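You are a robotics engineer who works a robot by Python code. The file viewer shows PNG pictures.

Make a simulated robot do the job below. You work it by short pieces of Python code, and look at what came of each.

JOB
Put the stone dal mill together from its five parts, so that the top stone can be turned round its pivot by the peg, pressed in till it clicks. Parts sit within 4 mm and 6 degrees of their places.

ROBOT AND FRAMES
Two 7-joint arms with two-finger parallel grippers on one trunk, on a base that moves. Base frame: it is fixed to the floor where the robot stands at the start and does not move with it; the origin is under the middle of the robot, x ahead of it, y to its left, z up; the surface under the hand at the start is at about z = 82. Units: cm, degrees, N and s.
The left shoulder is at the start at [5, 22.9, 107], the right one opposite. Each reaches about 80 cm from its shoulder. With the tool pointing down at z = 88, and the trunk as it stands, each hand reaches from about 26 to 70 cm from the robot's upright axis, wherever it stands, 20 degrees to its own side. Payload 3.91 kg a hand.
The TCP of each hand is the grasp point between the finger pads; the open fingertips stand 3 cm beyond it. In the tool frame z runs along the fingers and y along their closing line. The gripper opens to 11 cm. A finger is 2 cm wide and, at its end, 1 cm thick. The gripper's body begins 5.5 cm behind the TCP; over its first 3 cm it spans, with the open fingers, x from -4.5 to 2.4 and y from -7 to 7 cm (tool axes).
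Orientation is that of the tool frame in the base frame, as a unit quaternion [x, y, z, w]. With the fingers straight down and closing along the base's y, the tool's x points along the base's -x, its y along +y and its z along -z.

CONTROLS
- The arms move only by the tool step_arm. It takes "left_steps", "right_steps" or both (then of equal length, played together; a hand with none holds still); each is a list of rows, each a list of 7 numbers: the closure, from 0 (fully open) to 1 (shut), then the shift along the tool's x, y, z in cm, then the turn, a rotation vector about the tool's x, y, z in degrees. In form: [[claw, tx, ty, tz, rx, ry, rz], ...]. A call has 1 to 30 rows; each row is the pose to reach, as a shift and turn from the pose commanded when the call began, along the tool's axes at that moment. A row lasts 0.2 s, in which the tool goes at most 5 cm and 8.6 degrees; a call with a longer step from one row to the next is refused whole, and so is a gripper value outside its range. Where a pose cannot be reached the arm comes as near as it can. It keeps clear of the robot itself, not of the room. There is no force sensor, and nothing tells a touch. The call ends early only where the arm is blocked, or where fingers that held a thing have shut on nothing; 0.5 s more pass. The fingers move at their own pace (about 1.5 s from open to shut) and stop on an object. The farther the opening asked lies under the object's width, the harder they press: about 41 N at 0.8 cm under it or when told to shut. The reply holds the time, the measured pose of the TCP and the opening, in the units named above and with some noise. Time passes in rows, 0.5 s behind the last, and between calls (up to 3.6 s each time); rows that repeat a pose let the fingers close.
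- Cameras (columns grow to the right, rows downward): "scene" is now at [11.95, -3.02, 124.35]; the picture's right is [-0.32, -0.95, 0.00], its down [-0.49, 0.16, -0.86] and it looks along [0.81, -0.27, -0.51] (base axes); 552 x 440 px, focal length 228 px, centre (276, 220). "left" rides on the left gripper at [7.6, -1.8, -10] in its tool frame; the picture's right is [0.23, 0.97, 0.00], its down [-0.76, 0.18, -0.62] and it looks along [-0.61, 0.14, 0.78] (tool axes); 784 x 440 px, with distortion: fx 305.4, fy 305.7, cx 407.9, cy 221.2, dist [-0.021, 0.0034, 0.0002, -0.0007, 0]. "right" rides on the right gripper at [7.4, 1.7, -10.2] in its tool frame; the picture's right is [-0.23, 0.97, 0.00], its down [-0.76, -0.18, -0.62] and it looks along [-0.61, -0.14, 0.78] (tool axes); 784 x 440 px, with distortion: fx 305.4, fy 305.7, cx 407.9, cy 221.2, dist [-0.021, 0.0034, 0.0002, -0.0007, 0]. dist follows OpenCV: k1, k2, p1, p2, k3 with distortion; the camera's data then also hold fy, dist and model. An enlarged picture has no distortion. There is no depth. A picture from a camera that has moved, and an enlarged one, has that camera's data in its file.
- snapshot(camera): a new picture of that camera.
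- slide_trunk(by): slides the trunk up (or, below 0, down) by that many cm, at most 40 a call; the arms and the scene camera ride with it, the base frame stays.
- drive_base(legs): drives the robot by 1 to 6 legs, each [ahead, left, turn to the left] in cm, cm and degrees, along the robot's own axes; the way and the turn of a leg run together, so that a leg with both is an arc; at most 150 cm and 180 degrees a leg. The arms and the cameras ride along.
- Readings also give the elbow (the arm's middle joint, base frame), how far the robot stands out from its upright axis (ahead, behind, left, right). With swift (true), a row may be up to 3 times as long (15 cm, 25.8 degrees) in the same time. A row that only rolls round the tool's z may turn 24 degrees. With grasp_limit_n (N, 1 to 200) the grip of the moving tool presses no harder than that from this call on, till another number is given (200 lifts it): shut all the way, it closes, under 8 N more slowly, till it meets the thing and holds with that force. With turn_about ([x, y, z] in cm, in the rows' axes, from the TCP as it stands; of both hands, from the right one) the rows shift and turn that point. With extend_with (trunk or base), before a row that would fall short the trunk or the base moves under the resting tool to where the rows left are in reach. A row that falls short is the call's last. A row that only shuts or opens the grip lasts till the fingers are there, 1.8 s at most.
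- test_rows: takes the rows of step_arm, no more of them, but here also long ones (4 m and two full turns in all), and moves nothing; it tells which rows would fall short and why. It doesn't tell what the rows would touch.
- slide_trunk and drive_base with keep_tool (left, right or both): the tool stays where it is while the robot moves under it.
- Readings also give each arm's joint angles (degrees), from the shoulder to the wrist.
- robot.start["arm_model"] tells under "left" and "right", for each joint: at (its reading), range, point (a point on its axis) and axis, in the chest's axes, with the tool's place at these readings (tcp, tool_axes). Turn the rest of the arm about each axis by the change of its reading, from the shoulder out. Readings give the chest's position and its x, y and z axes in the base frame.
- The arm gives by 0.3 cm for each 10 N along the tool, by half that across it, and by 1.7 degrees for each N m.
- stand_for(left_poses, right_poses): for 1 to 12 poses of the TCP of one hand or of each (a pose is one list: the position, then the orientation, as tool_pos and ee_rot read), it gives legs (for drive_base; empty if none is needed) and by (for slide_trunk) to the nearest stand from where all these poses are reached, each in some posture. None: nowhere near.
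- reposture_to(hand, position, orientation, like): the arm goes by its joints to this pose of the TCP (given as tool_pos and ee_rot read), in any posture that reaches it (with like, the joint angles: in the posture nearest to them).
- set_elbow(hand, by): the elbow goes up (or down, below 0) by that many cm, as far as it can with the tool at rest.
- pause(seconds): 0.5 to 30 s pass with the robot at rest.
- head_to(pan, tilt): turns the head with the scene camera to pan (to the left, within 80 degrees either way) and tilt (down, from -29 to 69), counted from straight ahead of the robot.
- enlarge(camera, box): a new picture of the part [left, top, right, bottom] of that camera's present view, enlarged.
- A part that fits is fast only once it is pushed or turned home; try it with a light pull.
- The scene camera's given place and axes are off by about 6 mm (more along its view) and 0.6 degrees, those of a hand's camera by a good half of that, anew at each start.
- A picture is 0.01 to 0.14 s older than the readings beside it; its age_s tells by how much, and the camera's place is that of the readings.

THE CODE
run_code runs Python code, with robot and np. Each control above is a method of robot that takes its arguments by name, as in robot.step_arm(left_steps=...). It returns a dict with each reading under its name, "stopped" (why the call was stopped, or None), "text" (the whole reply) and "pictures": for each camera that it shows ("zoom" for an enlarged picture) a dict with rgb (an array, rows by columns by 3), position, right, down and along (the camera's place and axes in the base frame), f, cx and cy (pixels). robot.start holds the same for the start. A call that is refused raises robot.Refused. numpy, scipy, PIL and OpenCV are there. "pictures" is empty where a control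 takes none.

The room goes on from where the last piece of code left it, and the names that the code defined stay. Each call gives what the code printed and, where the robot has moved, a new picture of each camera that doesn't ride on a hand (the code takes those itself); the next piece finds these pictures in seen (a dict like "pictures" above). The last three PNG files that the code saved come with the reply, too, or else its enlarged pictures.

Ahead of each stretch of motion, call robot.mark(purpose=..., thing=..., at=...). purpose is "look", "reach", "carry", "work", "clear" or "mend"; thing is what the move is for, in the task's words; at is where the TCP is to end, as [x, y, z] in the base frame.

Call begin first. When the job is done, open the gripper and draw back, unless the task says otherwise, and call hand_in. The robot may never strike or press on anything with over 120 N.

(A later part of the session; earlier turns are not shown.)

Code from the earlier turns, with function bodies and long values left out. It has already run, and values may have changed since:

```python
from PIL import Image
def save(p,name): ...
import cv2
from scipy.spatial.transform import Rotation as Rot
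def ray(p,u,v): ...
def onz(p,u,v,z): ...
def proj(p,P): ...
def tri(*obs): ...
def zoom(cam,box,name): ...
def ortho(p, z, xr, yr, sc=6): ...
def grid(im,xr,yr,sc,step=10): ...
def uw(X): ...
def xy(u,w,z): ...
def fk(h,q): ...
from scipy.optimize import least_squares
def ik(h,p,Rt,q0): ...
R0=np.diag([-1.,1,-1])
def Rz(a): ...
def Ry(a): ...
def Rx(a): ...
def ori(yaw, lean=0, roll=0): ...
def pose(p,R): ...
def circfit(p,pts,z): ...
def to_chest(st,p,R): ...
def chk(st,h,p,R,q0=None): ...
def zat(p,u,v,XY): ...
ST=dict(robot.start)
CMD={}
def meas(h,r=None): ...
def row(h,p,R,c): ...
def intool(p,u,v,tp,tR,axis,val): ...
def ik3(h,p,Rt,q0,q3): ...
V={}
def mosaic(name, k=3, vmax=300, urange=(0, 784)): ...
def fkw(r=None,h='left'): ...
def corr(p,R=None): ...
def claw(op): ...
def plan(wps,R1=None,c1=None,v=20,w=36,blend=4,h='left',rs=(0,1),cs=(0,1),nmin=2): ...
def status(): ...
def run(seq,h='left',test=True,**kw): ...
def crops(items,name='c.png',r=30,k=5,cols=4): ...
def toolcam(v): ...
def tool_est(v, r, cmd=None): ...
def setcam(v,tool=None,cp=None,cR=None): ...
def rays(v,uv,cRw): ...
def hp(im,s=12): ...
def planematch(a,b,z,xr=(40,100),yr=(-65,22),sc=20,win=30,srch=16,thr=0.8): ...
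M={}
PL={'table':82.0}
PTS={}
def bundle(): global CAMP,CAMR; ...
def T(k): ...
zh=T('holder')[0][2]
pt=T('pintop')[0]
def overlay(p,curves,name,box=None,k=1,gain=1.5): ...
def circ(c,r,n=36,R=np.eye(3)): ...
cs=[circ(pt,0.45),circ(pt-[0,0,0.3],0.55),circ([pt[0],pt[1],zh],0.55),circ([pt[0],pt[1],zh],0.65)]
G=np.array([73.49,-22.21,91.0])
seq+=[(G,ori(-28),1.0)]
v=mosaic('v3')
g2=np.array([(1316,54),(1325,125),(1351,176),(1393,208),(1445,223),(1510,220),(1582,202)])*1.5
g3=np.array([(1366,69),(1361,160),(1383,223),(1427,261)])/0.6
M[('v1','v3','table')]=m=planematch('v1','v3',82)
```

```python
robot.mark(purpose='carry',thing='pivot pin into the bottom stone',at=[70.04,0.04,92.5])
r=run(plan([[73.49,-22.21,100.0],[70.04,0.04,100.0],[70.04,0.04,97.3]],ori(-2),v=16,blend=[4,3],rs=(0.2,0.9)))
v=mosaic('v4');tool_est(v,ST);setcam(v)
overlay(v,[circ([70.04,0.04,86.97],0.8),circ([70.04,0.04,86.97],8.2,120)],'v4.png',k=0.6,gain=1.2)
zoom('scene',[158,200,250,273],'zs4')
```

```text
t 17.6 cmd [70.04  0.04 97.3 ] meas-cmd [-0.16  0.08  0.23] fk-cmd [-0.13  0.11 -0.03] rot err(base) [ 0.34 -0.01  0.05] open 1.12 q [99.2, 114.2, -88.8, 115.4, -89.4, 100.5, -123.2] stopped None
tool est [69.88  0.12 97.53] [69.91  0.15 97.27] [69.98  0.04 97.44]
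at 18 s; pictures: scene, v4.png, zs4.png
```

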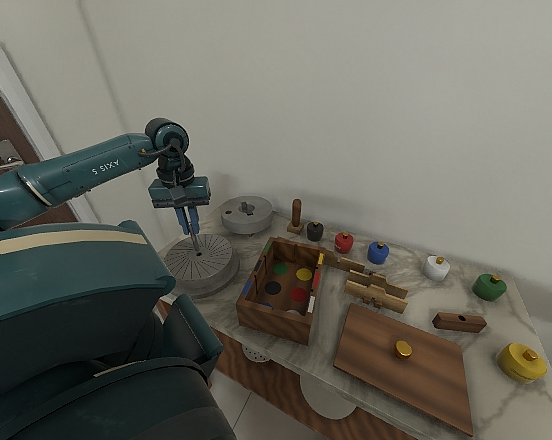

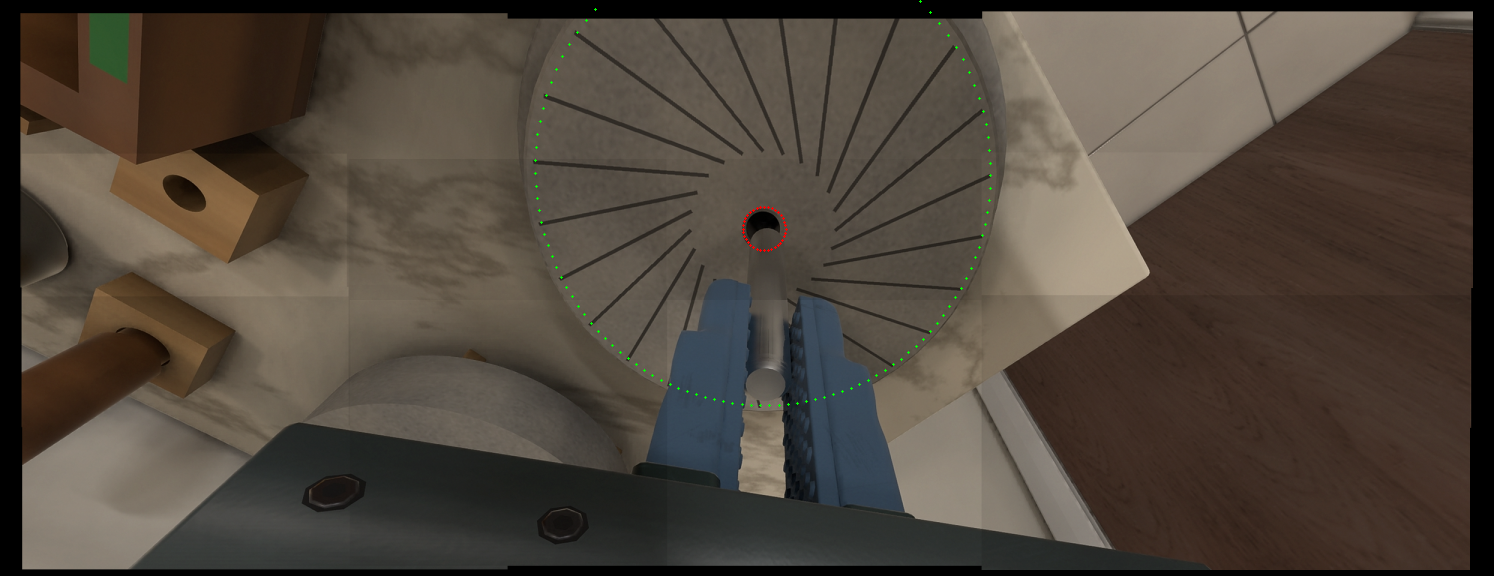

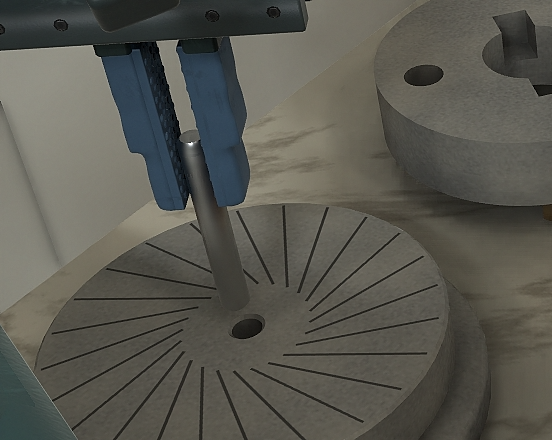

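```python
PL['base']=86.97
for a in ['v1','v2','v3']:
    M[(a,'v4','table')]=m=planematch(a,'v4',82);print(len(m))
for a in ['v2','v3']:
    m=planematch(a,'v4',86.97,xr=(58,82),yr=(-12,12),sc=40,thr=0.7)
    if len(m): m=m[np.linalg.norm(m[:,4:6]-[70,0],axis=1)<8]
    M[(a,'v4','base')]=m;print(len(m))
PTS['holder'].append(('v4',258/0.6,196/0.6))
bundle()
p3,R3=V['v3']['tool'];p4,R4=V['v4']['tool']
pt=T('pintop')[0]
pin_t=R3.T@(pt-p3);pin_b=R3.T@(np.r_[pt[:2],82.0]-p3);print(pin_t,pin_b)
def zl(name,box):
    p=zoom('left',box,name); p['cx']-=0.5;p['cy']-=0.5; p['tool']=V[list(V)[-1]]['tool']; setcam(p); return p
z=zl('z4',[300,100,510,218])
pin_t[1]=0;pin_b[1]=0
tip=p4+R4@pin_b;top=p4+R4@pin_t;print(p4,tip,top)
hole=np.array([70.0,0.0,PL['base']])
overlay(z,[circ(hole,0.78),circ(tip,0.45),circ(top,0.45),circ(tip+[0,0,0.3],0.6)],'a.png',(300,30,470,443),3,gain=2)
```

```text
5
28
21
0
1
cost 68.74700187230796 cam [-0.76  0.42 -0.08 -0.27  0.12  0.31  0.08] sd [0.03 0.02 0.05 0.07 0.1  0.08 0.02] planes {'table': np.float64(82.00751461873246), 'base': np.float64(87.01448562465809)} [0.1  0.09]
  v1 [ 0.03 -0.01  0.01 -0.01  0.   -0.04]
  v2 [-0.01  0.01 -0.02  0.01  0.03 -0.01]
  v3 [ 0.01  0.02 -0.    0.02 -0.05 -0.04]
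  v4 [-0.03 -0.01  0.02  0.03  0.03  0.04]
[-0.09 -0.02  0.27] [-0.09 -0.01  9.02]
[69.89  0.09 97.44] [69.98  0.14 88.41] [69.98  0.09 97.16]
at 18 s; pictures: z4.png, a.png
```

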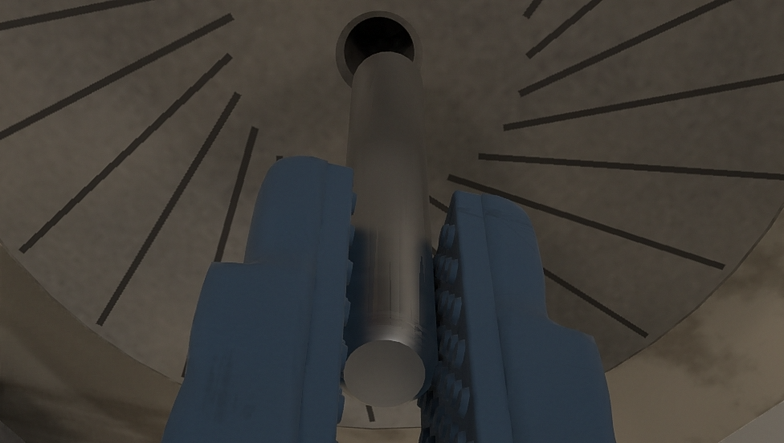

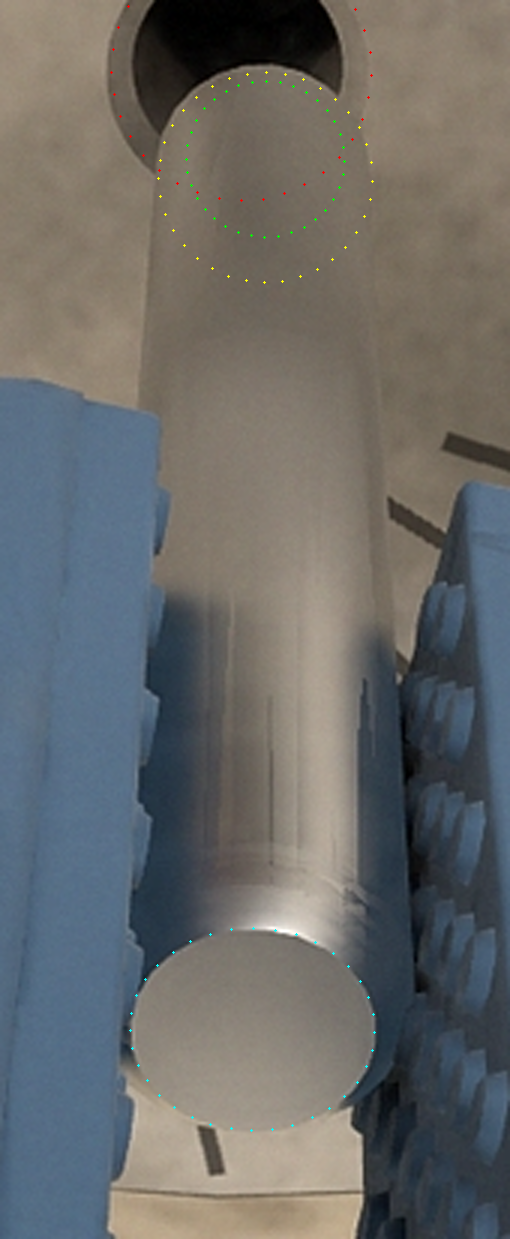

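```python
z=zl('z4b',[340,70,471,144])
hole=np.array([70.0,-0.01,PL['base']])
u,v_=proj(z,hole)
ims=[robot.enlarge(camera='left',box=[340,70,471,144])['pictures']['zoom']['rgb'].astype(float) for i in range(3)]
z['rgb']=(np.mean(ims,0)/255)**0.5*255
overlay(z,[circ(hole,0.79),circ(hole-[0,0,0.15],0.64),circ(hole-[0,0,3],0.64),circ(hole-[0,0,4],0.64)],'a.png',(u-110,v_-110,u+110,v_+90),4,gain=1.6)
```

```text
at 18 s; pictures: z4b.png, a.png
```

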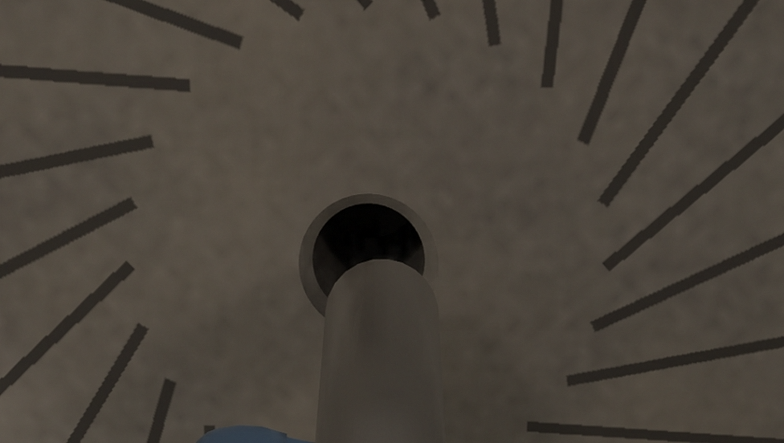

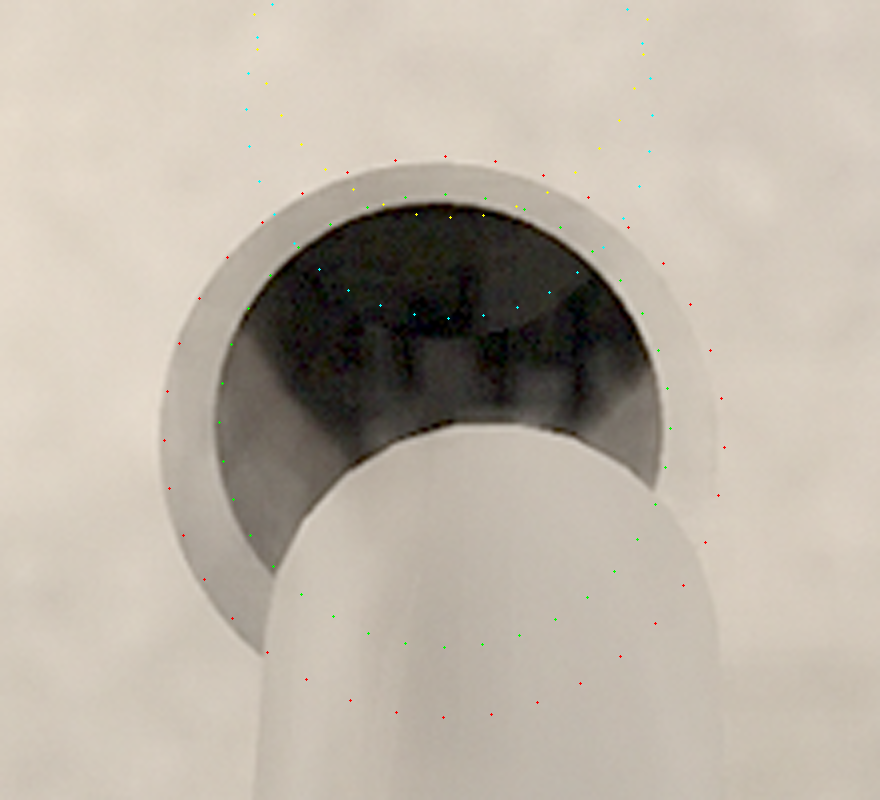

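```python
HOLE=np.array([70.01,-0.02,87.0])
CMD['left'][0],CMD['left'][1]=V['v4']['tool']
Rt=ori(-2); off=Rt@np.array([-0.08,0,9.02])
def tcp_for_tip(z): return np.r_[HOLE[:2],z]-off
seq=plan([tcp_for_tip(87.7),tcp_for_tip(83.75)],Rt,v=3.5,blend=0.3,rs=(0,0.15))
r=run(seq)
v=mosaic('v5');tool_est(v,ST);setcam(v)
for a in ['v2','v3','v4']:
    M[(a,'v5','table')]=m=planematch(a,'v5',82);print(len(m))
bundle()
p5,R5=v['tool'];print(p5,p5+R5@pin_t)
overlay(v,[circ(HOLE,0.79),circ(HOLE,8.2,120),circ(p5+R5@pin_t,0.45)],'v5.png',(700,0,1900,800),k=1,gain=1.5)
zoom('scene',[158,200,250,273],'zs5')
```

```text
t 19.5 cmd [69.93 -0.02 92.77] meas-cmd [-0.08 -0.02  0.3 ] fk-cmd [ 0.04 -0.    0.23] rot err(base) [-0.   -0.11 -0.06] open 1.12 q [96.1, 114.8, -95.3, 115.7, -92.2, 91.3, -123.5] stopped None
tool est [69.85 -0.04 93.07] [69.97 -0.02 93.  ] [69.93 -0.09 92.94]
30
22
100
cost 177.16888699351847 cam [-0.76  0.42 -0.09 -0.27  0.13  0.31  0.08] sd [0.03 0.02 0.05 0.06 0.09 0.08 0.02] planes {'table': np.float64(82.00239036643251), 'base': np.float64(87.00783541593495)} [0.09 0.08]
  v1 [ 0.03 -0.01  0.   -0.01  0.01 -0.05]
  v2 [-0.01  0.01 -0.03  0.01  0.04 -0.03]
  v3 [ 0.01  0.02 -0.01  0.02 -0.04 -0.06]
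  v4 [-0.01  0.    0.   -0.02  0.06  0.01]
  v5 [-0.02 -0.02  0.03  0.05 -0.05  0.08]
[69.89 -0.08 93.03] [69.98 -0.08 92.76]
at 20 s; pictures: scene, v5.png, zs5.png
```

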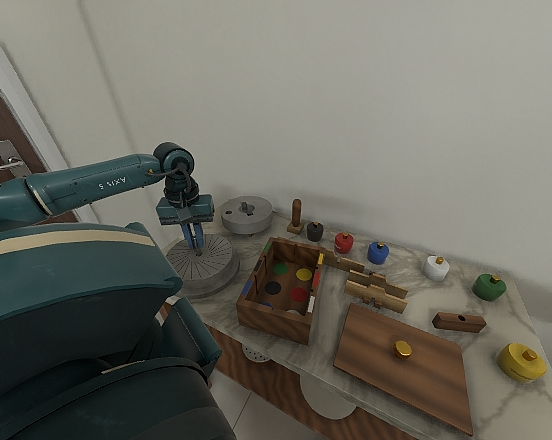

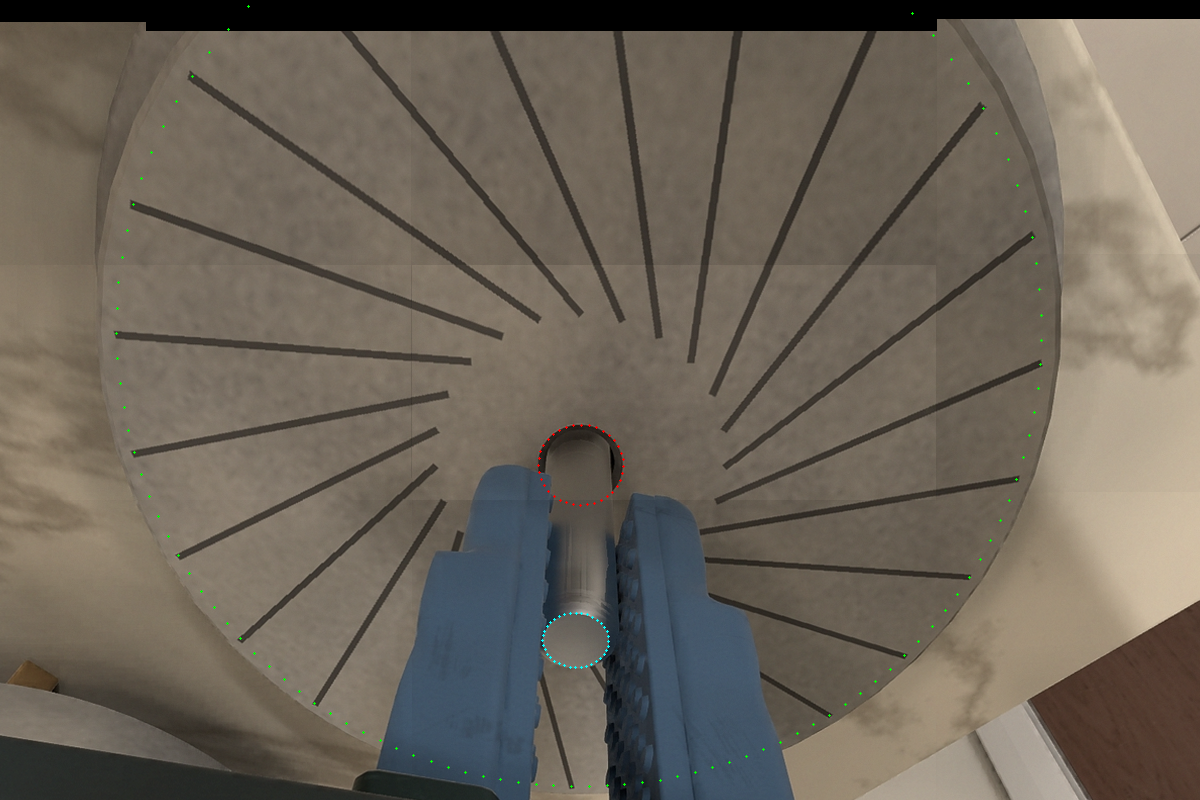

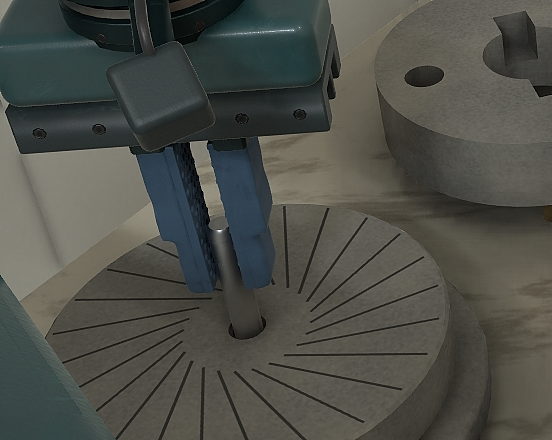

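```python
robot.mark(purpose='work',thing='pivot pin: press home',at=list(tcp_for_tip(84.0)))
r=run(plan([tcp_for_tip(83.15)],v=3))
crops([(V['v2'],1674,801),(V['v2'],1710,878),(V['v2'],1765,860),(V['v2'],1733,782),(V['v2'],1653,764),(V['v2'],1717,721),(V['v1'],2403,401),(V['v2'],1914,710)])
```

```text
t 20.1 cmd [69.93 -0.02 92.17] meas-cmd [-0.11 -0.03  0.89] fk-cmd [-0.12 -0.08  0.83] rot err(base) [-0.12 -0.11  0.05] open 1.12 q [95.9, 114.8, -95.3, 115.6, -92.2, 90.9, -123.5] stopped None
at 20 s; pictures: scene, c.png
```

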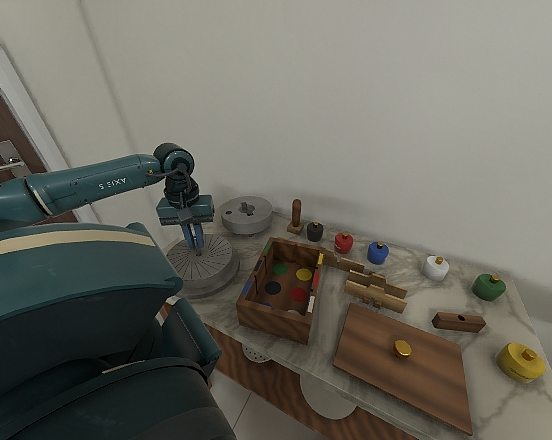

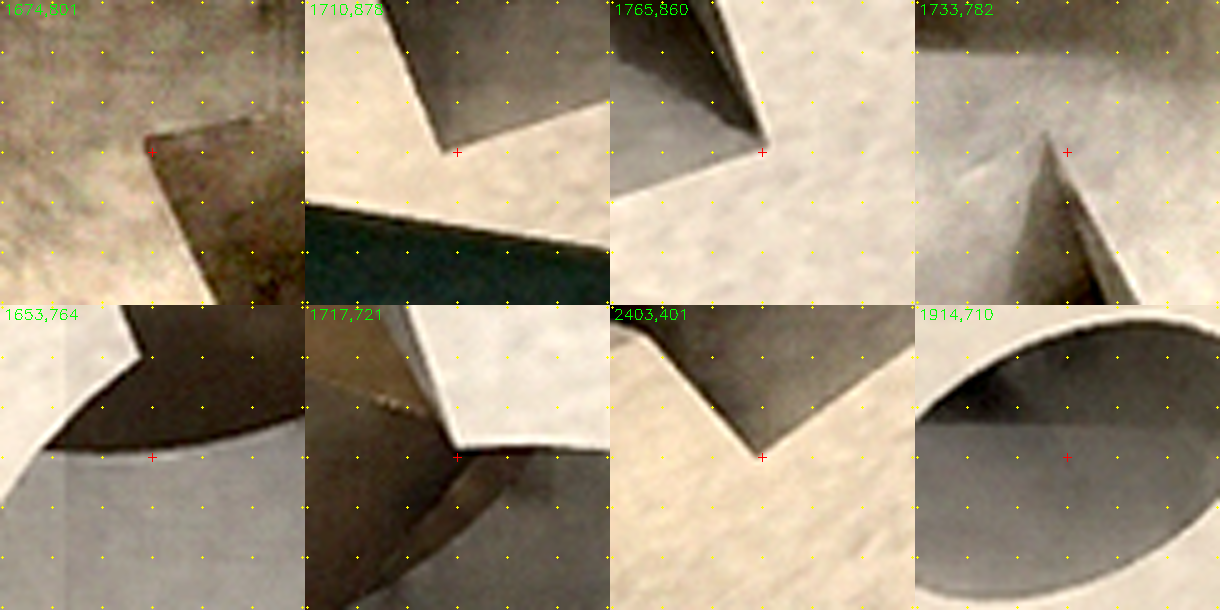

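```python
PTS['n4']=[('v1',2402.7,401.5),('v2',1707.3,878.3)]
n1,n2,n4=T('n1')[0],T('n2')[0],T('n4')[0];print(T('n1'),T('n2'),T('n4'))
zs=np.mean([n1[2],n2[2],n4[2]])
N=np.array([onz(V['v2'],*uv,zs) for uv in [(1632.3,700.5),(1701,673.5),(1766,858.5),(1707.3,878.3)]])
SC=N.mean(0);d=(N[2]+N[3]-N[0]-N[1])/2;SA=np.degrees(np.arctan2(d[1],d[0]))
print(SC,SA,np.linalg.norm(d),np.linalg.norm(N[0]-N[1]),np.linalg.norm(N[2]-N[3]))
ph=onz(V['v2'],1914,710,zs);print(ph,np.linalg.norm(ph-SC),np.degrees(np.arctan2(*(ph-SC)[[1,0]])))
def seg(a,b,n=12): return np.linspace(np.array(a,float),np.array(b,float),n)
def stone(c,R,Ro=8.5,Re=2.7,L=4.45,Wn=0.98,ph=6.0,pr=1.07,th=4.0,nd=2.4):
    q=[(-L,-Wn,0),(-L,Wn,0),(L,Wn,0),(L,-Wn,0)]
    nt=np.vstack([seg(q[i],q[(i+1)%4]) for i in range(4)])
    loc=[np.vstack([circ([0,0,0],Ro,90),circ([0,0,0],Re,48),nt,circ([0,ph,0],pr,24)]),np.vstack([circ([0,0,-th],Ro,90),circ([0,0,-th],Re,48)]),nt-[0,0,nd]]
    return [np.array(c)+x@R.T for x in loc]
overlay(V['v2'],stone(SC,Rz(SA)),'a.png',(1480,440,2060,930),2)
overlay(V['v1'],stone(SC,Rz(SA)),'b.png',(2030,20,2460,540),2)
```

```text
(array([ 84.48, -15.39,  88.02]), [0.01, 0.01]) (array([ 83.97, -13.52,  88.07]), [0.01, 0.01]) (array([ 93.06, -13.22,  87.97]), [0.02, 0.02])
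[ 88.47 -13.38  88.02] 14.091730421889643 8.742935136904217 1.9460515168917873 1.9314187701450642
[86.98 -7.57 88.02] 5.996874652698718 104.41975857098105
at 20 s; pictures: a.png, b.png
```

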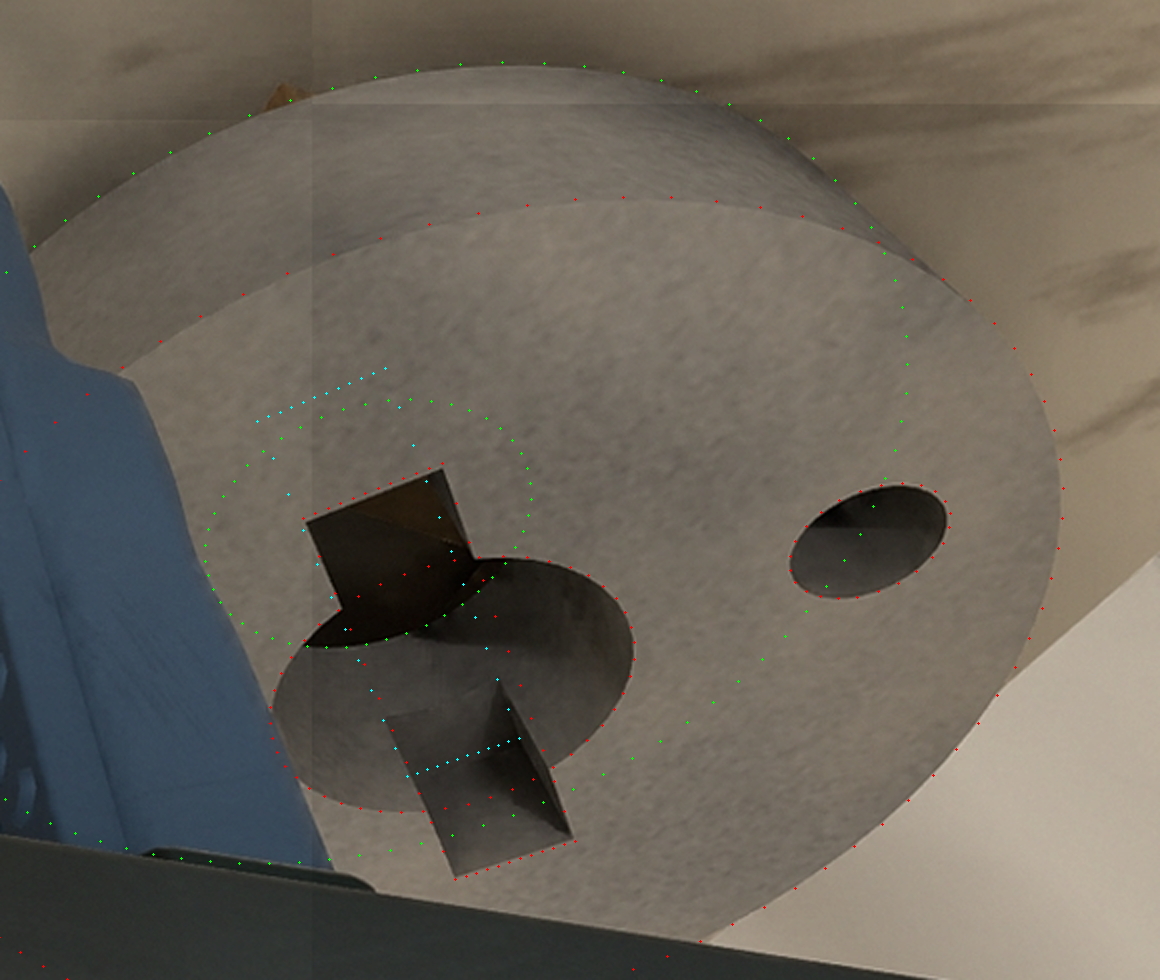

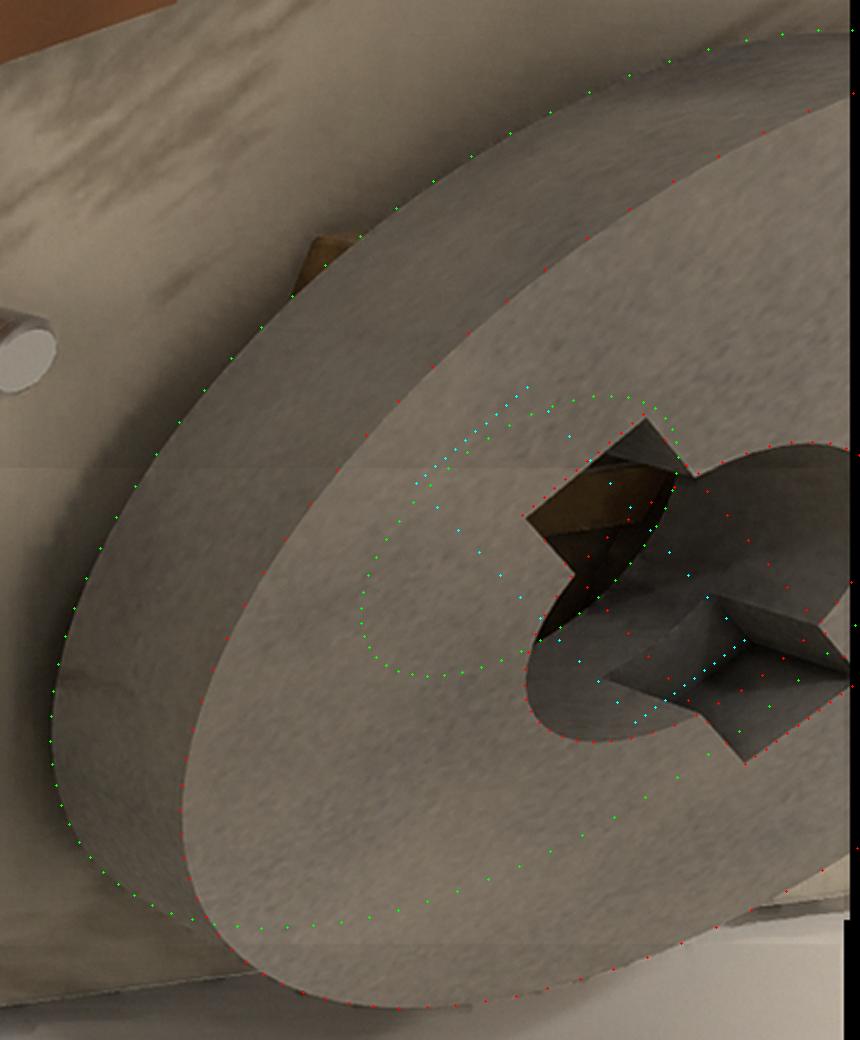

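```python
robot.mark(purpose='clear',thing='pivot pin',at=[69.93,-0.02,97])
p=tcp_for_tip(83.95)
r=run([(p-[0,0,0.4],Rt,1.0),(p,Rt,1.0),(p,Rt,claw(3.0))])
Rs=ori(SA); GS=SC+Rz(SA)@np.array([0,5.5,0]); GS[2]=84.02+0.2+3
robot.mark(purpose='reach',thing='top stone',at=list(GS))
r=run(plan([[69.93,-0.02,99.0],[GS[0],GS[1],97.5],GS],Rs,claw(8.0),v=18,blend=[2.5,4.5],rs=(0.12,0.7),cs=(0,0.6)))
v=mosaic('v6');tool_est(v,ST);setcam(v)
for a in ['v2','v3','v4']:
    M[(a,'v6','table')]=m=planematch(a,'v6',82,xr=(55,108),yr=(-40,22));print(len(m))
bundle()
overlay(v,stone(SC,Rz(SA),L=4.38)[:1],'v6.png',k=0.6,gain=1.3)
zoom('scene',[180,170,290,258],'zs6')
```

```text
t 21.0 cmd [69.93 -0.02 92.97] meas-cmd [-0.13 -0.05 -0.17] fk-cmd [ 0.   -0.13 -0.09] rot err(base) [-0.   -0.11  0.05] open 2.99 q [95.6, 114.9, -95.1, 115.9, -92.2, 90.9, -123.3] stopped None
t 23.8 cmd [87.13 -8.05 87.22] meas-cmd [-0.2  -0.08 -0.07] fk-cmd [ 0.06 -0.02 -0.04] rot err(base) [-0.44 -0.17  0.04] open 8.04 q [85.7, 80.2, -98.5, 63.8, -84.7, 77.8, -125.3] stopped None
tool est [86.93 -8.13 87.15] [87.19 -8.07 87.18] [87.15 -8.15 87.2 ]
11
1
0
cost 179.28067181787912 cam [-0.76  0.42 -0.09 -0.28  0.12  0.31  0.08] sd [0.03 0.02 0.05 0.06 0.09 0.08 0.02] planes {'table': np.float64(81.99519786558591), 'base': np.float64(87.0001869635342)} [0.08 0.08]
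  v1 [ 0.03 -0.    0.   -0.02  0.03 -0.05]
  v2 [-0.02  0.01 -0.04  0.01  0.03 -0.02]
  v3 [ 0.01  0.02 -0.01  0.02 -0.04 -0.05]
  v4 [-0.02 -0.    0.   -0.02  0.07  0.02]
  v5 [-0.03 -0.03  0.02  0.05 -0.05  0.08]
  v6 [ 0.02  0.01  0.02  0.02  0.   -0.03]
at 24 s; pictures: scene, v6.png, zs6.png
```

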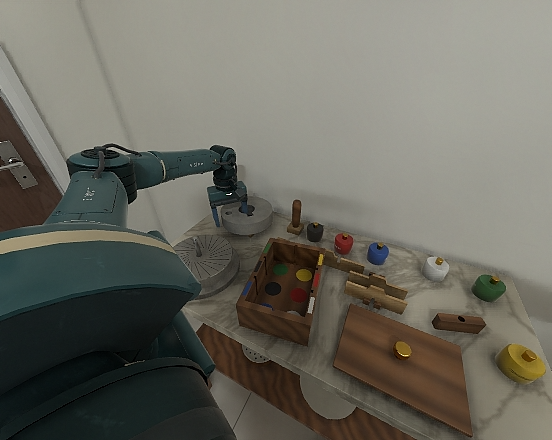

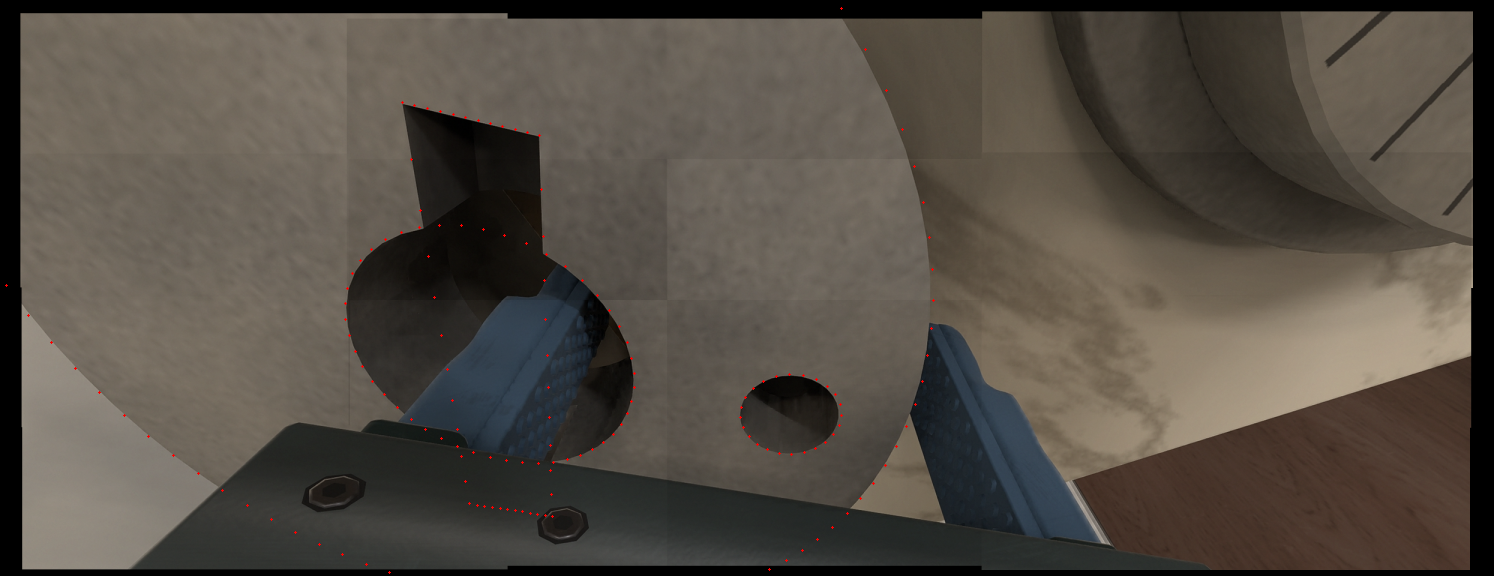

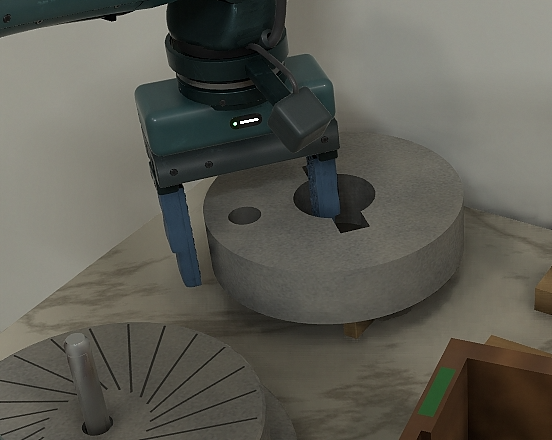

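```python
def tilt(a,yaw=None,b=0):
    yaw=SA if yaw is None else yaw
    return Rz(yaw)@Rx(a)@Ry(b)@R0
r=run([(GS,Rs,1.0),(GS,Rs,1.0)])
robot.mark(purpose='carry',thing='top stone onto the bottom stone',at=[68.7,5.3,90.2])
r=run(plan([GS+[0,0,3.5]],tilt(-2),v=5,rs=(0,0.4)))
v=mosaic('v7');tool_est(v,ST);setcam(v)
p6,R6=V['v6']['tool'];p7,R7=v['tool']
S_p=R6.T@(SC-p6);S_R=R6.T@Rz(SA)
overlay(v,stone(p7+R7@S_p,R7@S_R,L=4.38)[:1],'v7.png',k=0.6,gain=1.3)
zoom('scene',[180,170,290,258],'zs7')
```

```text
t 25.0 cmd [87.13 -8.05 87.22] meas-cmd [ 0.03  0.02 -0.07] fk-cmd [ 0.09 -0.12 -0.05] rot err(base) [-0.21 -0.14  0.16] open 6.0 q [85.7, 79.9, -98.5, 63.5, -84.8, 78.0, -125.1] stopped None
t 27.2 cmd [87.13 -8.05 90.72] meas-cmd [ 0.16 -0.05 -0.14] fk-cmd [ 0.03  0.02 -0.24] rot err(base) [0.15 0.04 0.04] open 6.0 q [89.0, 82.2, -95.3, 65.8, -86.5, 82.7, -125.0] stopped None
tool est [87.29 -8.1  90.58] [87.17 -8.02 90.48] [87.33 -8.   90.59]
at 27 s; pictures: scene, v7.png, zs7.png
```

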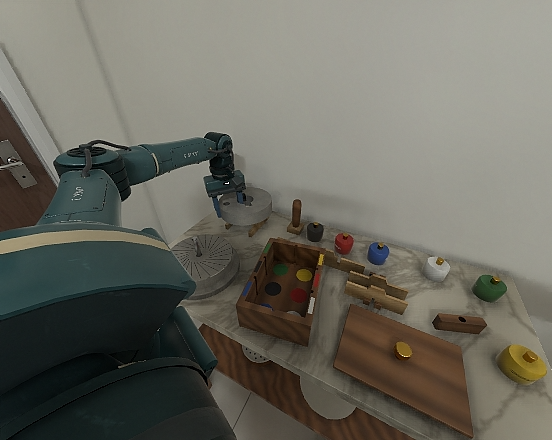

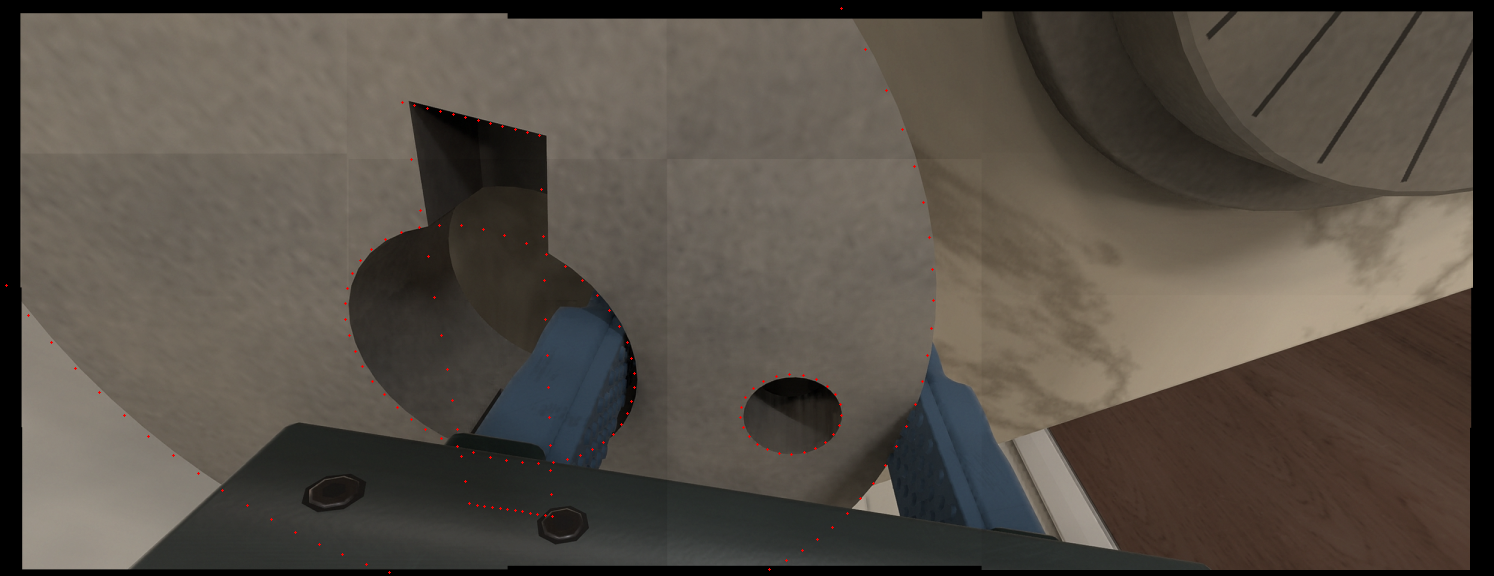

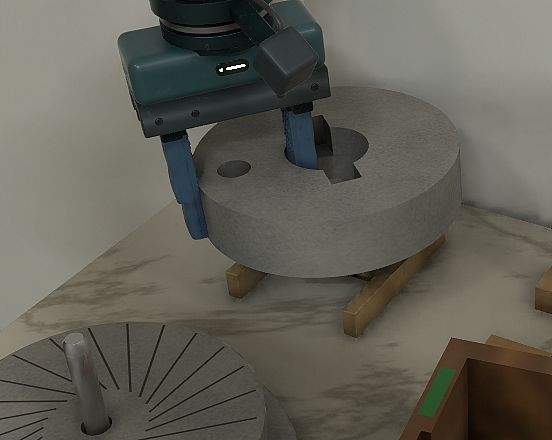

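```python
from scipy.ndimage import map_coordinates
def edgefit(v,Xl,Tl,c0,R0_,mask=None,rs=(14,6,3),prior=(1,1,1,5,5,5),thr=0.008):
    im=cv2.GaussianBlur(np.log(np.asarray(v['rgb']).astype(np.float32).mean(2)+8),(0,0),1.2)
    x=np.zeros(6)
    def ps(x): return c0+x[:3],Rot.from_rotvec(np.radians(x[3:])).as_matrix()@R0_
    for rr in rs:
        c,R=ps(x); uv=proj(v,c+Xl@R.T); t=proj(v,c+(Xl+0.01*Tl)@R.T)-uv; t/=np.linalg.norm(t,axis=1)[:,None]; nrm=np.c_[-t[:,1],t[:,0]]
        ds=np.arange(-rr,rr+.01,0.25); pr=0
        for o in (-3,-1.5,0,1.5,3):
            q=uv[:,None]+nrm[:,None]*ds[None,:,None]+o*t[:,None]; pr=pr+map_coordinates(im,[q[...,1],q[...,0]],order=1)/5
        g=np.abs(pr[:,4:]-pr[:,:-4]); k=g.argmax(1); e=uv+nrm*ds[2:-2][k][:,None]
        ok=(g.max(1)>thr)&(uv[:,0]>60)&(uv[:,0]<im.shape[1]-60)&(uv[:,1]>45)&(uv[:,1]<im.shape[0]-30)
        if mask is not None: ok&=mask(uv)
        def f(x):
            c,R=ps(x); return np.r_[((proj(v,c+Xl[ok]@R.T)-e[ok])*nrm[ok]).sum(1),x/np.array(prior)]
        r=least_squares(f,x,loss='soft_l1',f_scale=0.7); x=r.x
    print('edgefit n',ok.sum(),'med res',np.median(np.abs(r.fun[:-6])).round(2),'x',x)
    return ps(x)
def cE(c,r,n):
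    X=circ(c,r,n);D=X-np.array(c);return X,np.c_[-D[:,1],D[:,0],0*D[:,0]]/r
def sE(a,b,n=10):
    a=np.array(a,float);b=np.array(b,float);X=np.linspace(a,b,n+2)[1:-1];return X,np.tile((b-a)/np.linalg.norm(b-a),(n,1))
def stoneE():
    L=4.375;Wn=0.965
    e=cE([0,0,0],2.7,72);k=np.abs(e[0][:,1])>1.1
    parts=[cE([0,0,0],8.5,180),(e[0][k],e[1][k]),cE([0,6,0],1.03,36)]
    for sg in (1,-1):
        parts+=[sE((sg*L,-Wn,0),(sg*L,Wn,0)),sE((sg*L,Wn,0),(sg*2.55,Wn,0)),sE((sg*L,-Wn,0),(sg*2.55,-Wn,0))]
    return np.vstack([p[0] for p in parts]),np.vstack([p[1] for p in parts])
def handmask(v):
    im=v['rgb'].astype(int); m=((im[...,2]>im[...,0]+12)).astype(np.uint8)
    cv2.fillPoly(m,[np.array([(200,960),(490,700),(2020,940),(2020,960)])],1)
    m=cv2.dilate(m,np.ones((25,25),np.uint8))
    return lambda uv: map_coordinates(m,[uv[:,1],uv[:,0]],order=0,cval=1)==0
SE=stoneE()
c6,Rs6=edgefit(V['v6'],*SE,SC,Rz(SA),handmask(V['v6']));print(c6,Rot.from_matrix(Rs6).as_euler('ZYX',degrees=True))
c7,Rs7=edgefit(V['v7'],*SE,p7+R7@S_p,R7@S_R,handmask(V['v7']));print(c7,Rot.from_matrix(Rs7).as_euler('ZYX',degrees=True))
S_p=R7.T@(c7-p7);S_R=R7.T@Rs7;print(S_p,Rot.from_matrix(R0@S_R).as_euler('ZYX',degrees=True))
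```

```text
edgefit n 152 med res 0.8 x [ 0.05 -0.02 -0.05  0.15 -0.21  0.05]
[ 88.52 -13.4   87.97] [14.14 -0.24  0.09]
edgefit n 144 med res 0.97 x [-0.03  0.04 -0.03 -0.15  0.34 -0.69]
[ 88.59 -13.25  91.47] [13.48  0.46 -1.38]
[-0.01 -5.4  -0.75] [-0.67  0.42  0.41]
at 27 s; pictures: none, as the robot has not moved
```

```python
Rc_=tilt(-0.55)
def tcp_for_stone(ztop,R=Rc_): return np.r_[HOLE[:2]+[-0.01,-0.02],ztop]-R@S_p
a=tcp_for_stone(92.2)+[0,0.1,0]
r=run(plan([[GS[0],GS[1],99.3],[a[0],a[1],99.3]],Rc_,v=12,blend=5,rs=(0,0.2))+[]) if False else None
seq=plan([[GS[0],GS[1],100.0],[a[0],a[1],100.0],a],Rc_,v=9,blend=[6,2.5],rs=(0,0.2));print(len(seq))
r=run(seq)
v=mosaic('v8');tool_est(v,ST);setcam(v)
for b in ['v2','v4','v5']:
    M[(b,'v8','table')]=m=planematch(b,'v8',82,xr=(55,108),yr=(-40,22));print(len(m))
bundle()
p8,R8=v['tool']
c8,Rs8=edgefit(v,*SE,p8+R8@S_p,R8@S_R,handmask(v));print(c8,Rot.from_matrix(Rs8).as_euler('ZYX',degrees=True))
PINTOP=np.r_[HOLE[:2],92.76]
overlay(v,stone(c8,Rs8,L=4.38)[:1]+[circ(PINTOP,0.45)],'v8.png',k=0.6,gain=1.3)
zoom('scene',[150,195,260,283],'zs8')
```

```text
23
t 33.0 cmd [68.68  5.29 91.4 ] meas-cmd [-0.03 -0.14 -0.11] fk-cmd [-0.04 -0.23  0.06] rot err(base) [-0.26  0.04  0.04] open 6.0 q [88.8, 124.6, -94.4, 117.7, -91.5, 84.1, -115.3] stopped None
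tool est [68.65  5.15 91.29] [68.64  5.06 91.46] [68.75  5.16 91.23]
0
2
0
cost 182.66415684938949 cam [-0.76  0.42 -0.08 -0.28  0.11  0.31  0.08] sd [0.03 0.02 0.05 0.06 0.08 0.07 0.02] planes {'table': np.float64(81.99992909614035), 'base': np.float64(87.00310194415222)} [0.08 0.07]
  v1 [ 0.04 -0.    0.   -0.02  0.03 -0.05]
  v2 [-0.02  0.01 -0.04  0.01  0.03 -0.02]
  v3 [ 0.01  0.01 -0.01  0.02 -0.04 -0.05]
  v4 [-0.02 -0.01 -0.01 -0.02  0.06  0.02]
  v5 [-0.03 -0.04  0.02  0.04 -0.05  0.09]
  v6 [ 0.02  0.    0.02  0.02  0.   -0.03]
  v7 [0. 0. 0. 0. 0. 0.]
  v8 [-0.    0.02  0.01  0.01  0.   -0.  ]
edgefit n 141 med res 0.95 x [ 0.    0.   -0.    0.04 -0.07  0.03]
[70.01 -0.08 92.16] [13.44  0.46 -0.41]
at 33 s; pictures: scene, v8.png, zs8.png
```

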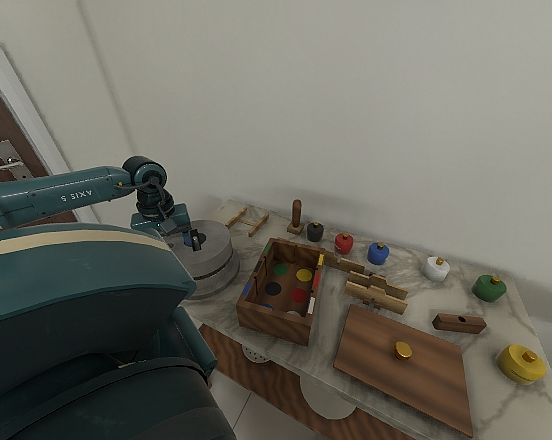

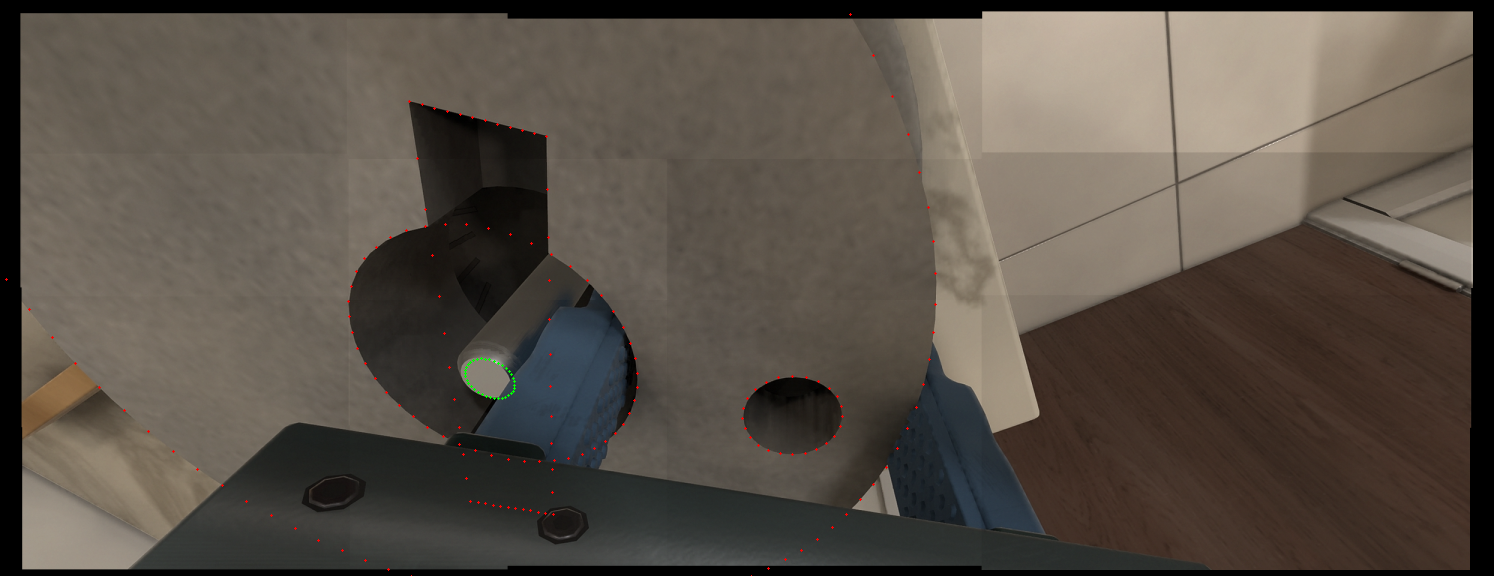

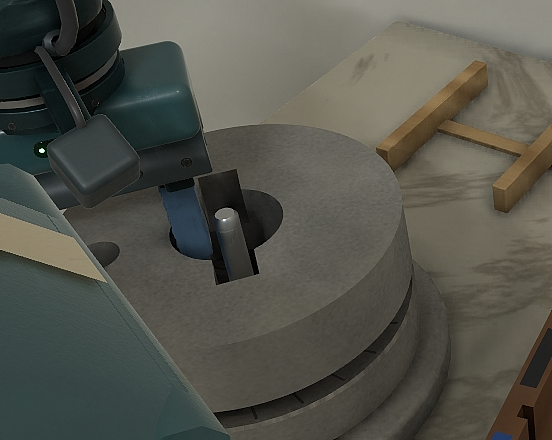

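```python
cp,_=edgefit(V['v8'],*cE([0,0,0],0.45,36),PINTOP,np.eye(3),prior=(1,1,1e-3,1e-3,1e-3,1e-3),rs=(8,4,2));print('pin',cp)
pc,Rc,_=CMD['left']
dR=Rz(SA)@Rx(0.35)@Ry(-0.35)@Rz(-SA)
tgt=np.r_[cp[:2],90.85]
newp=pc+(tgt+dR@(p8-c8)-p8)
r=run(plan([newp],dR@Rc,v=2.0))
v=mosaic('v9');tool_est(v,ST);setcam(v)
p9,R9=v['tool']
c9,Rs9=edgefit(v,*SE,p9+R9@S_p,R9@S_R,handmask(v));print(c9,Rot.from_matrix(Rs9).as_euler('ZYX',degrees=True))
cp,_=edgefit(v,*cE([0,0,0],0.45,36),np.r_[c9[:2],c9[2]+1.78],np.eye(3),prior=(1,1,1e-3,1e-3,1e-3,1e-3),rs=(10,4,2));print('pin',cp)
overlay(v,stone(c9,Rs9,L=4.38)[:1]+[circ(cp,0.45)],'v9.png',(400,100,1700,900),k=0.8,gain=1.5)
```

```text
edgefit n 36 med res 0.38 x [ 0.01 -0.08 -0.    0.   -0.   -0.  ]
pin [70.02 -0.1  92.76]
t 34.4 cmd [68.7   5.27 90.12] meas-cmd [-0.01 -0.11  0.18] fk-cmd [-0.03 -0.24  0.18] rot err(base) [-0.28 -0.24  0.05] open 6.0 q [88.5, 124.2, -96.5, 117.8, -93.2, 82.1, -114.7] stopped None
tool est [68.69  5.16 90.3 ] [68.67  5.03 90.3 ] [68.66  5.13 90.11]
edgefit n 141 med res 0.98 x [ 0.    0.   -0.    0.07 -0.19  0.06]
[69.99 -0.12 91.03] [13.45 -0.26 -0.04]
edgefit n 33 med res 0.47 x [-0.04 -0.   -0.   -0.    0.   -0.  ]
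pin [69.95 -0.12 92.81]
at 34 s; pictures: scene, v9.png
```

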